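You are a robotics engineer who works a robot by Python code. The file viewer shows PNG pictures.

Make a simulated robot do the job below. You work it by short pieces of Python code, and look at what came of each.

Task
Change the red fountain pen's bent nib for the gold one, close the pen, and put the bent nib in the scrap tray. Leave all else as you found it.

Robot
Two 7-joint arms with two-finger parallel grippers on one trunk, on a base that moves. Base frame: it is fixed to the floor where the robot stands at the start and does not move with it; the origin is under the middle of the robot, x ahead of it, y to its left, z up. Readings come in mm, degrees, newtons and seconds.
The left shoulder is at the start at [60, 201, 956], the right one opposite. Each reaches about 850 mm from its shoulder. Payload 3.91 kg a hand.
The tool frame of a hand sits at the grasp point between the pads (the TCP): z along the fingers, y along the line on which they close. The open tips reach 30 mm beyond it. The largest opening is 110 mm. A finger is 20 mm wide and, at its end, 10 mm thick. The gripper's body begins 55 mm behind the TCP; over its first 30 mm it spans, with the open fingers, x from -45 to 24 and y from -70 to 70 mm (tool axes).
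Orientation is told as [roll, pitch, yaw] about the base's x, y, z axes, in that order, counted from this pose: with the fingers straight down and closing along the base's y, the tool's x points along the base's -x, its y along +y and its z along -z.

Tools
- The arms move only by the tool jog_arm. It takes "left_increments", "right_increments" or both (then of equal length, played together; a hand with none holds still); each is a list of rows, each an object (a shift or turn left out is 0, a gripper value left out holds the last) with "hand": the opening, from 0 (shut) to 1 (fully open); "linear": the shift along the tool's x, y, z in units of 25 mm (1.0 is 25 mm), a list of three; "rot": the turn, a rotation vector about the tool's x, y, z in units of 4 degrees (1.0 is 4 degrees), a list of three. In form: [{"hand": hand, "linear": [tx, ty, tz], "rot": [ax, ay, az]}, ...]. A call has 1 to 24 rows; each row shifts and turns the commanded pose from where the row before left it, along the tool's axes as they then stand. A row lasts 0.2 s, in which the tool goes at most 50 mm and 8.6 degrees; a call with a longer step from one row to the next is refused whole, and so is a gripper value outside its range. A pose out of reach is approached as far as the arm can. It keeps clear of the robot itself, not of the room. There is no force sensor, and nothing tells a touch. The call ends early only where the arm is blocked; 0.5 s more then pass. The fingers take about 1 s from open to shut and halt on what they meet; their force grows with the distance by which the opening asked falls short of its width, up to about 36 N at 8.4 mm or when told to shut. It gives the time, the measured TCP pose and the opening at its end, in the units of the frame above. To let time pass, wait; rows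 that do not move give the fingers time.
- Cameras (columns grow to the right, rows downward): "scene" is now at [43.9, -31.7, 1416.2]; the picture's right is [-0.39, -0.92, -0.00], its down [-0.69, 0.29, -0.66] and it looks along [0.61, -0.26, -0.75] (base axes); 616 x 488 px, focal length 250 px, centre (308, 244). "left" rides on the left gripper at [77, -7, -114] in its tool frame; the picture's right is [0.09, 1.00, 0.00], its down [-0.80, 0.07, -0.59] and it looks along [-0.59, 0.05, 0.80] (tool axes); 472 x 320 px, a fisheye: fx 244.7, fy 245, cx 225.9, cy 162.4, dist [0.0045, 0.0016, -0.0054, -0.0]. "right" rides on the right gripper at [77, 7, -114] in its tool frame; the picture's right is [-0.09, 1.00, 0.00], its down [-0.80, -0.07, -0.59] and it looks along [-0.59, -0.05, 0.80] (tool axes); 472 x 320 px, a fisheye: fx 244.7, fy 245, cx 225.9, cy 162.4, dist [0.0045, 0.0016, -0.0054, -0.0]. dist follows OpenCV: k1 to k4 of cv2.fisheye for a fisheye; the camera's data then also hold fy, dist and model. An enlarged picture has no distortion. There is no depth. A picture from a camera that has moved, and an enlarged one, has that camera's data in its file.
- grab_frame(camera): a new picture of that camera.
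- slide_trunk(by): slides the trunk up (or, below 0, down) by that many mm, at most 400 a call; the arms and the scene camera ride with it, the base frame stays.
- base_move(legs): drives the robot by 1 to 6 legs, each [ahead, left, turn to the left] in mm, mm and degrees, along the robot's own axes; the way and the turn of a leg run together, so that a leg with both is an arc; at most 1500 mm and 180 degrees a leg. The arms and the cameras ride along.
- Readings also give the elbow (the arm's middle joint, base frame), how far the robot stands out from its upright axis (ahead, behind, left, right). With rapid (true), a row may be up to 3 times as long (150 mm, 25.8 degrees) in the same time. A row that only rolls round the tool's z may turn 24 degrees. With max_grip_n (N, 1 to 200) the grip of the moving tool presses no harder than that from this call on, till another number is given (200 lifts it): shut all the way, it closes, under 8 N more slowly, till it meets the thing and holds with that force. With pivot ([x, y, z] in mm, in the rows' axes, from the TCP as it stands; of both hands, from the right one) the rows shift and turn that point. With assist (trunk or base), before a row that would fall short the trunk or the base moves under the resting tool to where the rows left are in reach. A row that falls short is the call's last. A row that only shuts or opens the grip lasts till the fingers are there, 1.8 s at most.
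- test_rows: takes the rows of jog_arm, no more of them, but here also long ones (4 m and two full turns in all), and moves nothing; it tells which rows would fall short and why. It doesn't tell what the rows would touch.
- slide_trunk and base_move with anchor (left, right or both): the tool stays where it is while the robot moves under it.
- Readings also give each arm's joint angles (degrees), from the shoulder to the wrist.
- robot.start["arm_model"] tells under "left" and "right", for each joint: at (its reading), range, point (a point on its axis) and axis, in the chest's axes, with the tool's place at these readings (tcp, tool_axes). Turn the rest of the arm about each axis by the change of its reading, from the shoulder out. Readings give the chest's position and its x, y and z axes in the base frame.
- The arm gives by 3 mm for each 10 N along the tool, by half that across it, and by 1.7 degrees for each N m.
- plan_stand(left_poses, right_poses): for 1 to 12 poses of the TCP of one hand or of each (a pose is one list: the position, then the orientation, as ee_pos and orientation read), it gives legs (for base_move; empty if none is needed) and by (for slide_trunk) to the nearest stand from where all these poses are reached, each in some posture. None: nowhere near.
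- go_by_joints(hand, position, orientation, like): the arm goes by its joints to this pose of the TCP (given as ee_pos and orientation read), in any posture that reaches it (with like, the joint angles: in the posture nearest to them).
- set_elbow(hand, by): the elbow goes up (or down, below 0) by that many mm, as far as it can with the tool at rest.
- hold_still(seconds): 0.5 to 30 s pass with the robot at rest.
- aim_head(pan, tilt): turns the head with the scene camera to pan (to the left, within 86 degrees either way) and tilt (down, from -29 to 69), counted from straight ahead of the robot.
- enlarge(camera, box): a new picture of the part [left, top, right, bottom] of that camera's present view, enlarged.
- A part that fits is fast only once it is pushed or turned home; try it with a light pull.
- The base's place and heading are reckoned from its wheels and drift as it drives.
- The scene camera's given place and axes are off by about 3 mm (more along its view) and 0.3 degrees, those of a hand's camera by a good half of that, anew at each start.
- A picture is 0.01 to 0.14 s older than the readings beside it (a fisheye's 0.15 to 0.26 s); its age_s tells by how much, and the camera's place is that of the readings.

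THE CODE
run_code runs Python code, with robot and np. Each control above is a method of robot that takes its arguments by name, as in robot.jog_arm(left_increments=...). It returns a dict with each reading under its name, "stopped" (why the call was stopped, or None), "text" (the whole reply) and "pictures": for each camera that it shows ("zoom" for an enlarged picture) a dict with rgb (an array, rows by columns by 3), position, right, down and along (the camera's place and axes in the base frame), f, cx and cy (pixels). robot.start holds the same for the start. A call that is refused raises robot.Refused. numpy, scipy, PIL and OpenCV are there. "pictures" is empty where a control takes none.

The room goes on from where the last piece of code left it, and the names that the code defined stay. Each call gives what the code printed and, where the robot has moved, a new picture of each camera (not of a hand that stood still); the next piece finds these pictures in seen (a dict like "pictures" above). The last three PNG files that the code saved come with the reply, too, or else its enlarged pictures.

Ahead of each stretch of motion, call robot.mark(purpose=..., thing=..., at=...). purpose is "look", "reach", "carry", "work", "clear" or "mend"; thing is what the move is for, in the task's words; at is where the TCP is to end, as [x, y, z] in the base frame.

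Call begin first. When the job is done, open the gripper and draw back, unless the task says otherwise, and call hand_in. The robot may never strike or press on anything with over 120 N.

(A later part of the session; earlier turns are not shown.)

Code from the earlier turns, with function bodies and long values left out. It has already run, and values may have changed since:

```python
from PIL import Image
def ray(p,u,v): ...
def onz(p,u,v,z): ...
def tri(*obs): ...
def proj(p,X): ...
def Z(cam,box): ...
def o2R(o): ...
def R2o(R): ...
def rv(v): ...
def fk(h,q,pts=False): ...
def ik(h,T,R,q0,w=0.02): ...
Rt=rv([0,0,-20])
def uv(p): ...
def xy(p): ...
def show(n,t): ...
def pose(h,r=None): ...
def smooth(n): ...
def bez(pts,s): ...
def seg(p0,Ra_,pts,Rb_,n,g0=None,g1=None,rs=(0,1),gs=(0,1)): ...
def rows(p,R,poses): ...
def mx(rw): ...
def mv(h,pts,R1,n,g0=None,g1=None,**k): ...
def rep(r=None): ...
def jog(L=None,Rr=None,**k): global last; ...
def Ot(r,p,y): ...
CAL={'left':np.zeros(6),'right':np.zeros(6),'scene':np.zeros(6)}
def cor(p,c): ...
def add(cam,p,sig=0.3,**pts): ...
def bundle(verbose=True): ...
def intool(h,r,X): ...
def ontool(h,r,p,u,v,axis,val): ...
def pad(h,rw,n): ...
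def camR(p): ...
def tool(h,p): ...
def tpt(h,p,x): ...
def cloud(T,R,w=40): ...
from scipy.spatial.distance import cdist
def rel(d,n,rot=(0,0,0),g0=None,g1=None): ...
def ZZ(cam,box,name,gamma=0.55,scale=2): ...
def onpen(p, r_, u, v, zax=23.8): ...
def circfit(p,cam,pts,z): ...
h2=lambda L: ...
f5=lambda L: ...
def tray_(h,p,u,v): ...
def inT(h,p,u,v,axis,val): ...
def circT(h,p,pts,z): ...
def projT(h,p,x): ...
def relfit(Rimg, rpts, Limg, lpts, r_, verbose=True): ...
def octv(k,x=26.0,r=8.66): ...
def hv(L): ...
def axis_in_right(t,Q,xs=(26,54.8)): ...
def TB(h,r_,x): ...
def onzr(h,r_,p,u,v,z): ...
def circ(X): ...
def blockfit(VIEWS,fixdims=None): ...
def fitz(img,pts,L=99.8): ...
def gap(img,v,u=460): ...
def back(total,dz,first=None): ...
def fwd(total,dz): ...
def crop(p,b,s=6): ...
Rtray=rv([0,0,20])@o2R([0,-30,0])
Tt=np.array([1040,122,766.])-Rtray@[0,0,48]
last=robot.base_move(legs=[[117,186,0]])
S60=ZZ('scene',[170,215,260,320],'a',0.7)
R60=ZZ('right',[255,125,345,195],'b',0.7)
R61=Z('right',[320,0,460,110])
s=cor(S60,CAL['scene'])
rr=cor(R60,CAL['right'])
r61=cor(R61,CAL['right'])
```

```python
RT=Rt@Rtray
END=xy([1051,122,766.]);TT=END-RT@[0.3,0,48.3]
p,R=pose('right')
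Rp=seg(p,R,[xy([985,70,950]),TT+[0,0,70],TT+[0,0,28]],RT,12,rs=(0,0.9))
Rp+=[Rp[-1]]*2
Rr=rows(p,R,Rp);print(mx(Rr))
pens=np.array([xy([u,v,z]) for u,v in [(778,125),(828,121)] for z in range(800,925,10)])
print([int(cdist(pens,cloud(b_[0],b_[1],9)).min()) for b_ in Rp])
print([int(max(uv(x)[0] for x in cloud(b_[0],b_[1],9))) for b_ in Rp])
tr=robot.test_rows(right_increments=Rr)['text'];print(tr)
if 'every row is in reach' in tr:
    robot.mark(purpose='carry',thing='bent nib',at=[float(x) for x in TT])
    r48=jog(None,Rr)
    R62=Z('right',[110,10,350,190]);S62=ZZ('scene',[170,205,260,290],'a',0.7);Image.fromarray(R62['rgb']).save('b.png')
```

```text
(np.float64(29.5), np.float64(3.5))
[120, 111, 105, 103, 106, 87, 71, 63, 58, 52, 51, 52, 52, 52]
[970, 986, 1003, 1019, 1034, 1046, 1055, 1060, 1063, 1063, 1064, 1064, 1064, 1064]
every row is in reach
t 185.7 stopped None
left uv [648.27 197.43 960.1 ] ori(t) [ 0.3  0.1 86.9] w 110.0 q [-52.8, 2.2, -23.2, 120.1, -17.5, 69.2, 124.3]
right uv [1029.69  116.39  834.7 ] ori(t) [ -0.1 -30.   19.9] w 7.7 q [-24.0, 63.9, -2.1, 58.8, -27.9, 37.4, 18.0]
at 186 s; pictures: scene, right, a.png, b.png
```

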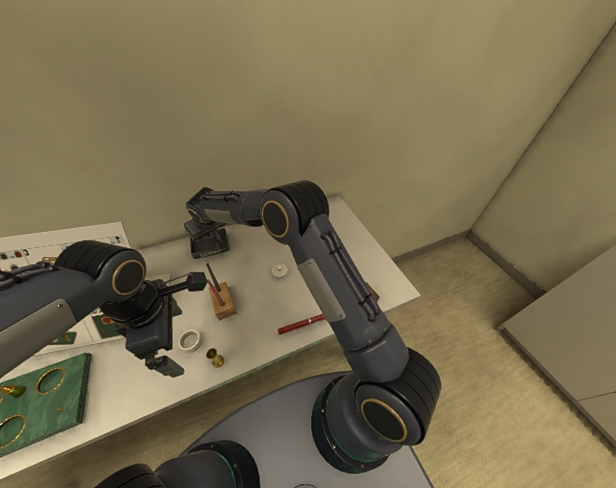

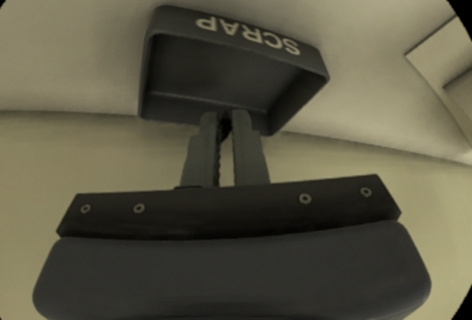

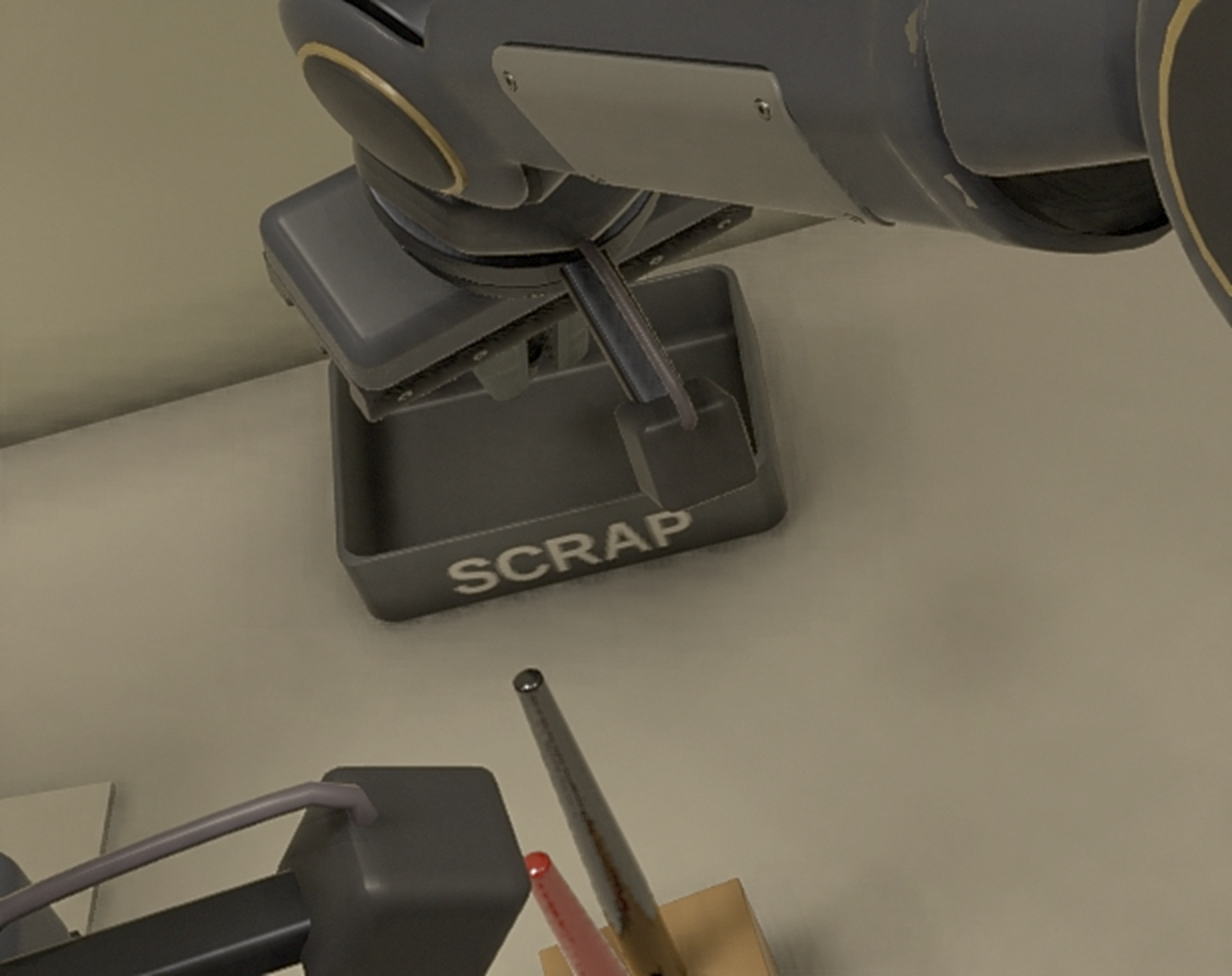

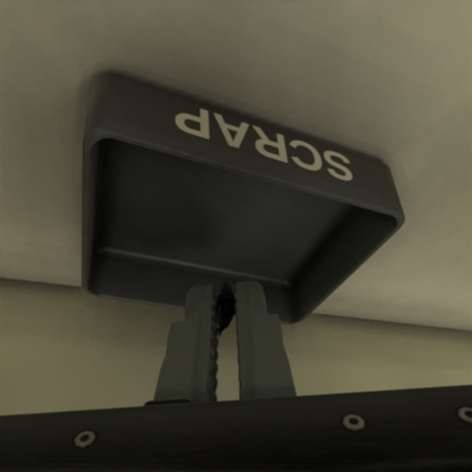

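```python
for n,(u,v) in dict(fr=(88,137),fl=(404,219),bl=(296,322),br=(84,290)).items(): print(n,onzr('right',r48,R62,u,v,786))
for z in (761,763): print('floor back edge',z,onzr('right',r48,R62,102,251,z),onzr('right',r48,R62,290,284,z))
print('stem end',TB('right',r48,[0.3,0,48.3]))
```

```text
fr [997.51  66.41 786.  ]
fl [1003.7   184.25  786.  ]
bl [1088.5   177.54  786.  ]
br [1080.12   60.38  786.  ]
floor back edge 761 [1080.17   66.64  761.  ] [1086.26  175.64  761.  ]
floor back edge 763 [1077.68   66.86  763.  ] [1083.68  174.22  763.  ]
stem end [1052.18  124.45  792.72]
at 186 s; pictures: none, as the robot has not moved
```

```python
p,R=pose('right')
Rr=rows(p,R,seg(p,R,[p-[0,0,22],p-[0,0,27.5]+xy([-2,-2,0])],R,4))+[{},{'hand':30/110},{},{},{}]
r49=jog(None,Rr)
R63=ZZ('right',[140,40,320,180],'a',0.55)
```

```text
t 187.9 stopped None
left uv [648.27 197.43 960.1 ] ori(t) [ 0.3  0.1 86.9] w 110.0 q [-52.8, 2.2, -23.2, 120.1, -17.5, 69.2, 124.3]
right uv [1026.14  112.98  807.6 ] ori(t) [ -0.3 -29.9  20. ] w 29.7 q [-23.5, 65.7, -3.1, 60.5, -28.4, 33.7, 19.0]
at 188 s; pictures: scene, right, a.png
```

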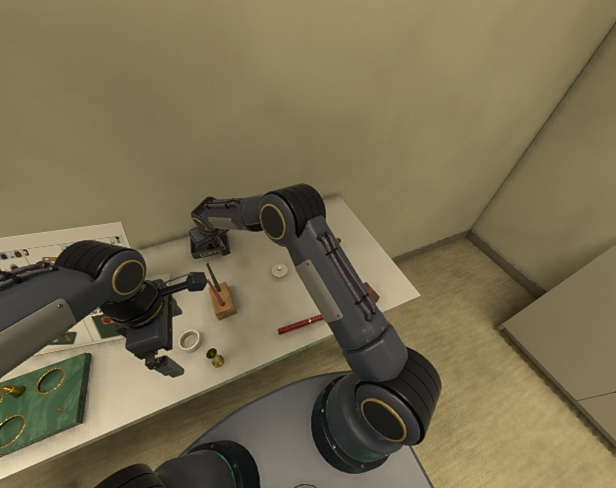

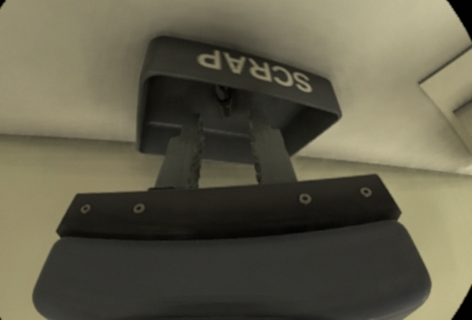

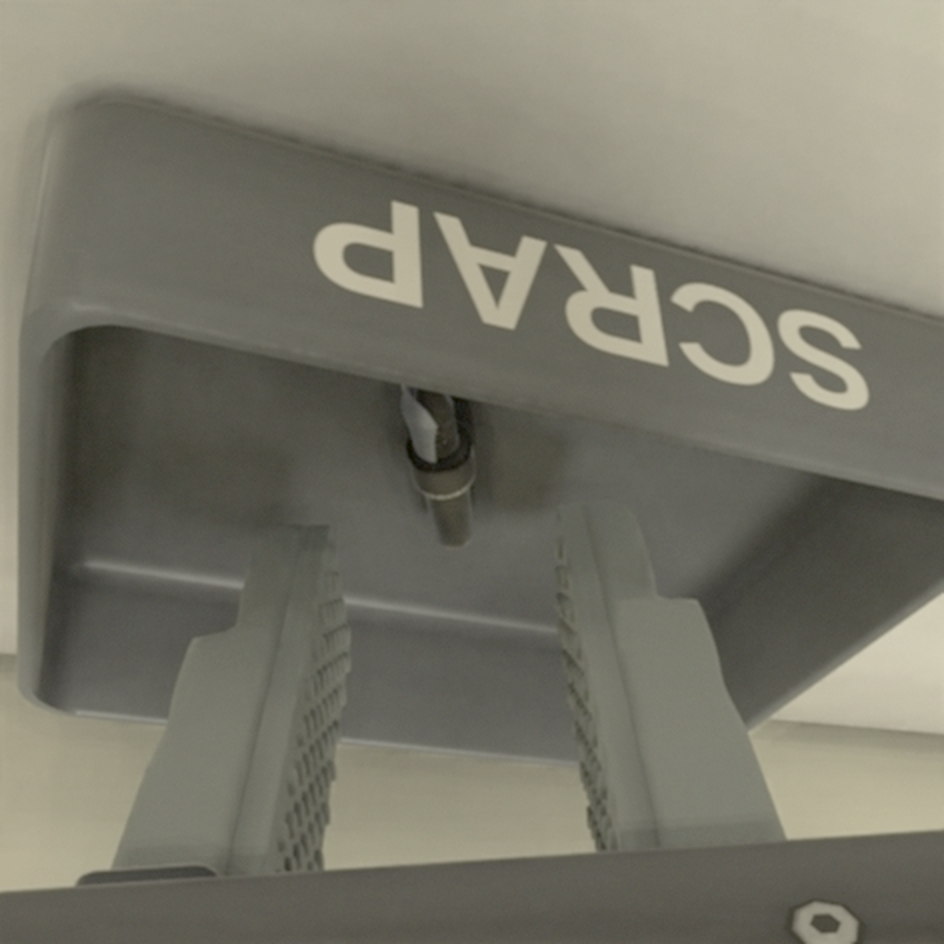

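```python
p,R=pose('right')
Rp=[(p+[0,0,10],R,None),(p+[0,0,30],R,None)]+seg(p+[0,0,30],R,[p+[0,0,110],xy([960,10,965]),xy([790,-170,975])],Ot(0,0,15),14,30,110,rs=(0.1,1),gs=(0.2,1))
Rr=rows(p,R,Rp);print(mx(Rr))
print([int(cdist(pens,cloud(b_[0],b_[1],b_[2] or 30)).min()) for b_ in Rp])
tr=robot.test_rows(right_increments=Rr)['text'];print(tr)
if 'every row is in reach' in tr:
    robot.mark(purpose='clear',thing='bent nib',at=[float(x) for x in xy([790,-170,975])])
    r50=jog(None,Rr,max_grip_n=200)
    S70=ZZ('scene',[180,220,240,268],'a',0.55);S71=ZZ('scene',[265,285,375,355],'b',0.7,1);S72=ZZ('scene',[160,205,380,380],'c',0.7)
```

```text
(np.float64(44.9), np.float64(3.0))
[50, 50, 50, 51, 60, 64, 76, 96, 104, 108, 122, 135, 155, 182, 211, 233]
every row is in reach
t 191.6 stopped None
left uv [648.98 195.77 959.8 ] ori(t) [ 0.3  0.  86.9] w 110.0 q [-52.7, 2.3, -23.2, 119.9, -17.4, 69.1, 124.1]
right uv [ 793.31 -170.66  974.7 ] ori(t) [ 0.3 -0.1 15. ] w 109.9 q [-8.6, 15.3, -3.0, 93.9, -19.7, 73.7, -3.1]
at 192 s; pictures: scene, right, a.png, b.png, c.png
```

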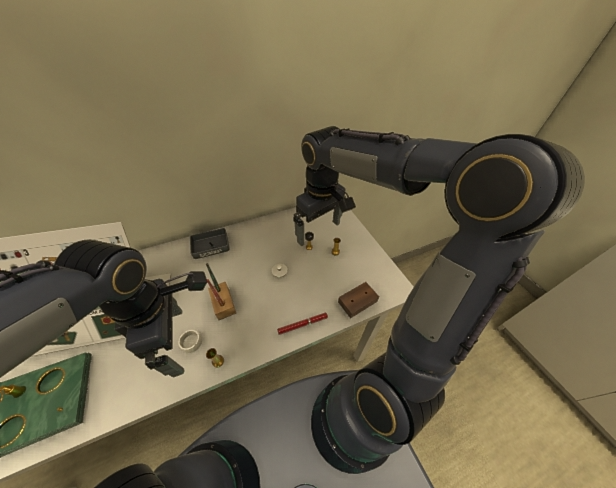

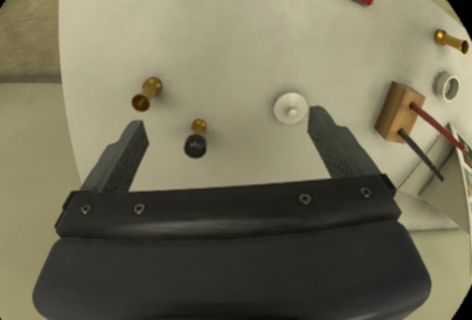

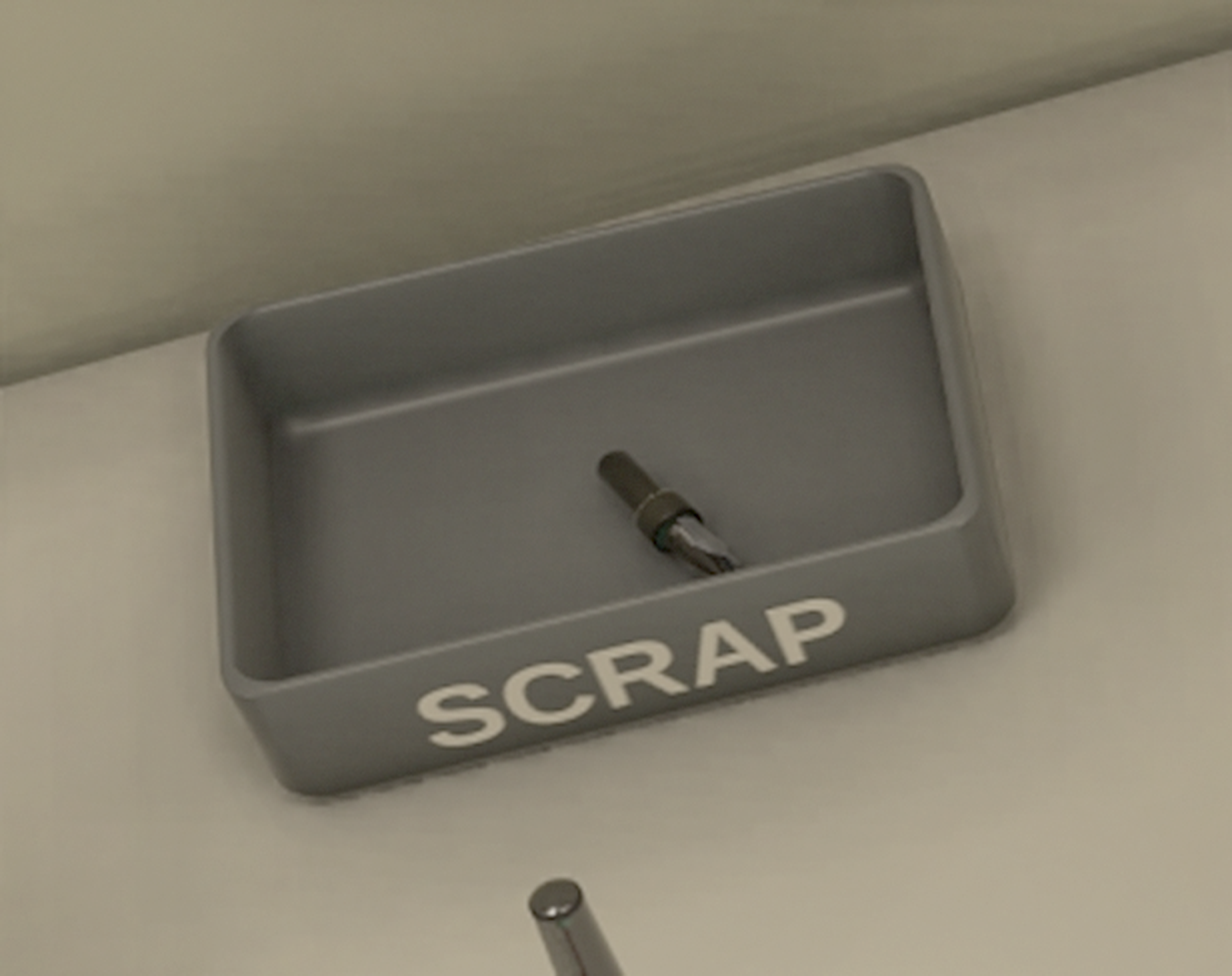

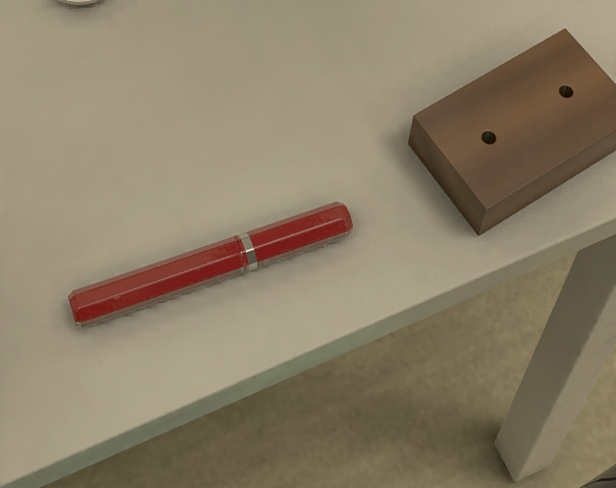

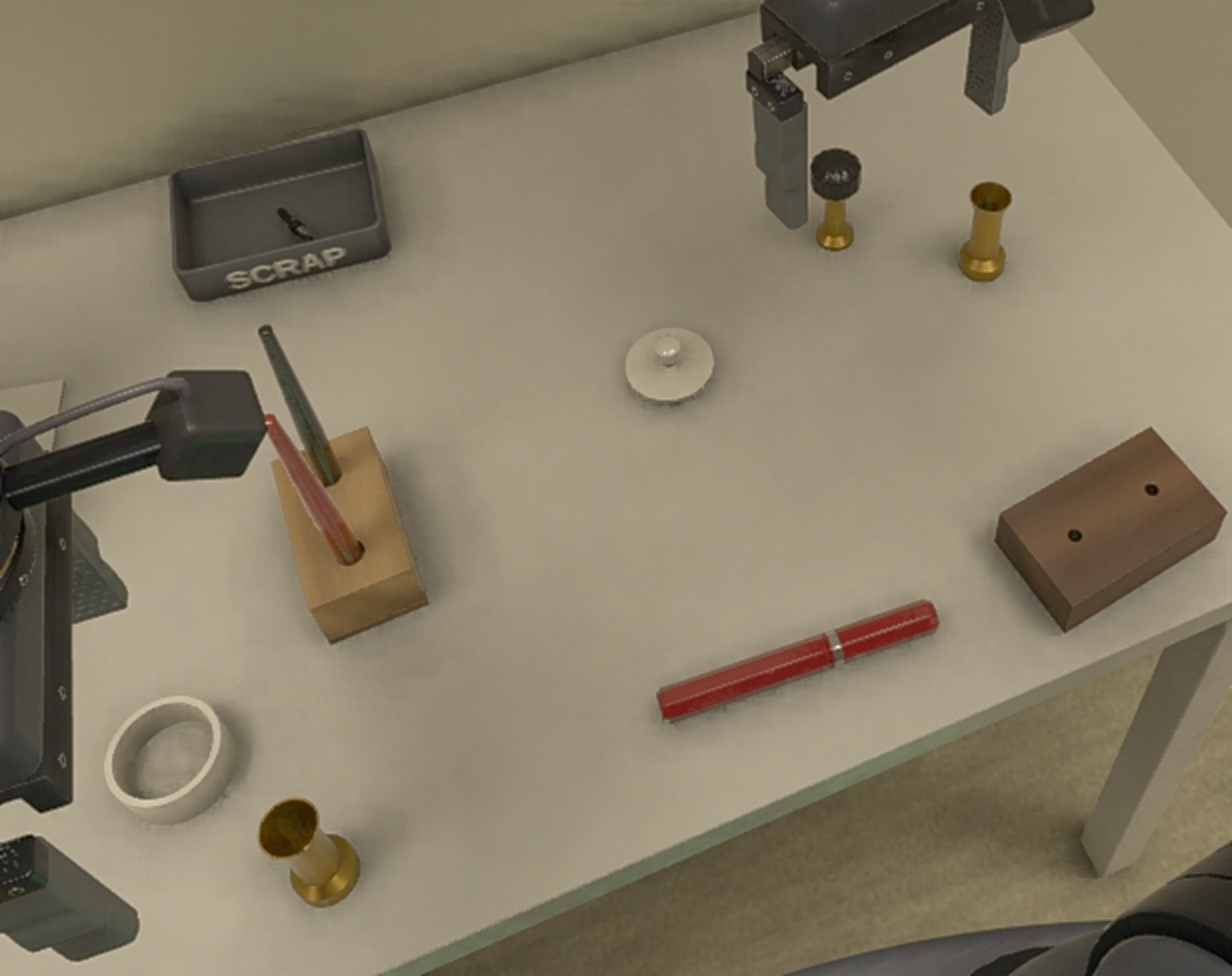

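Request:
hand_in()

```text
Handed in.
```

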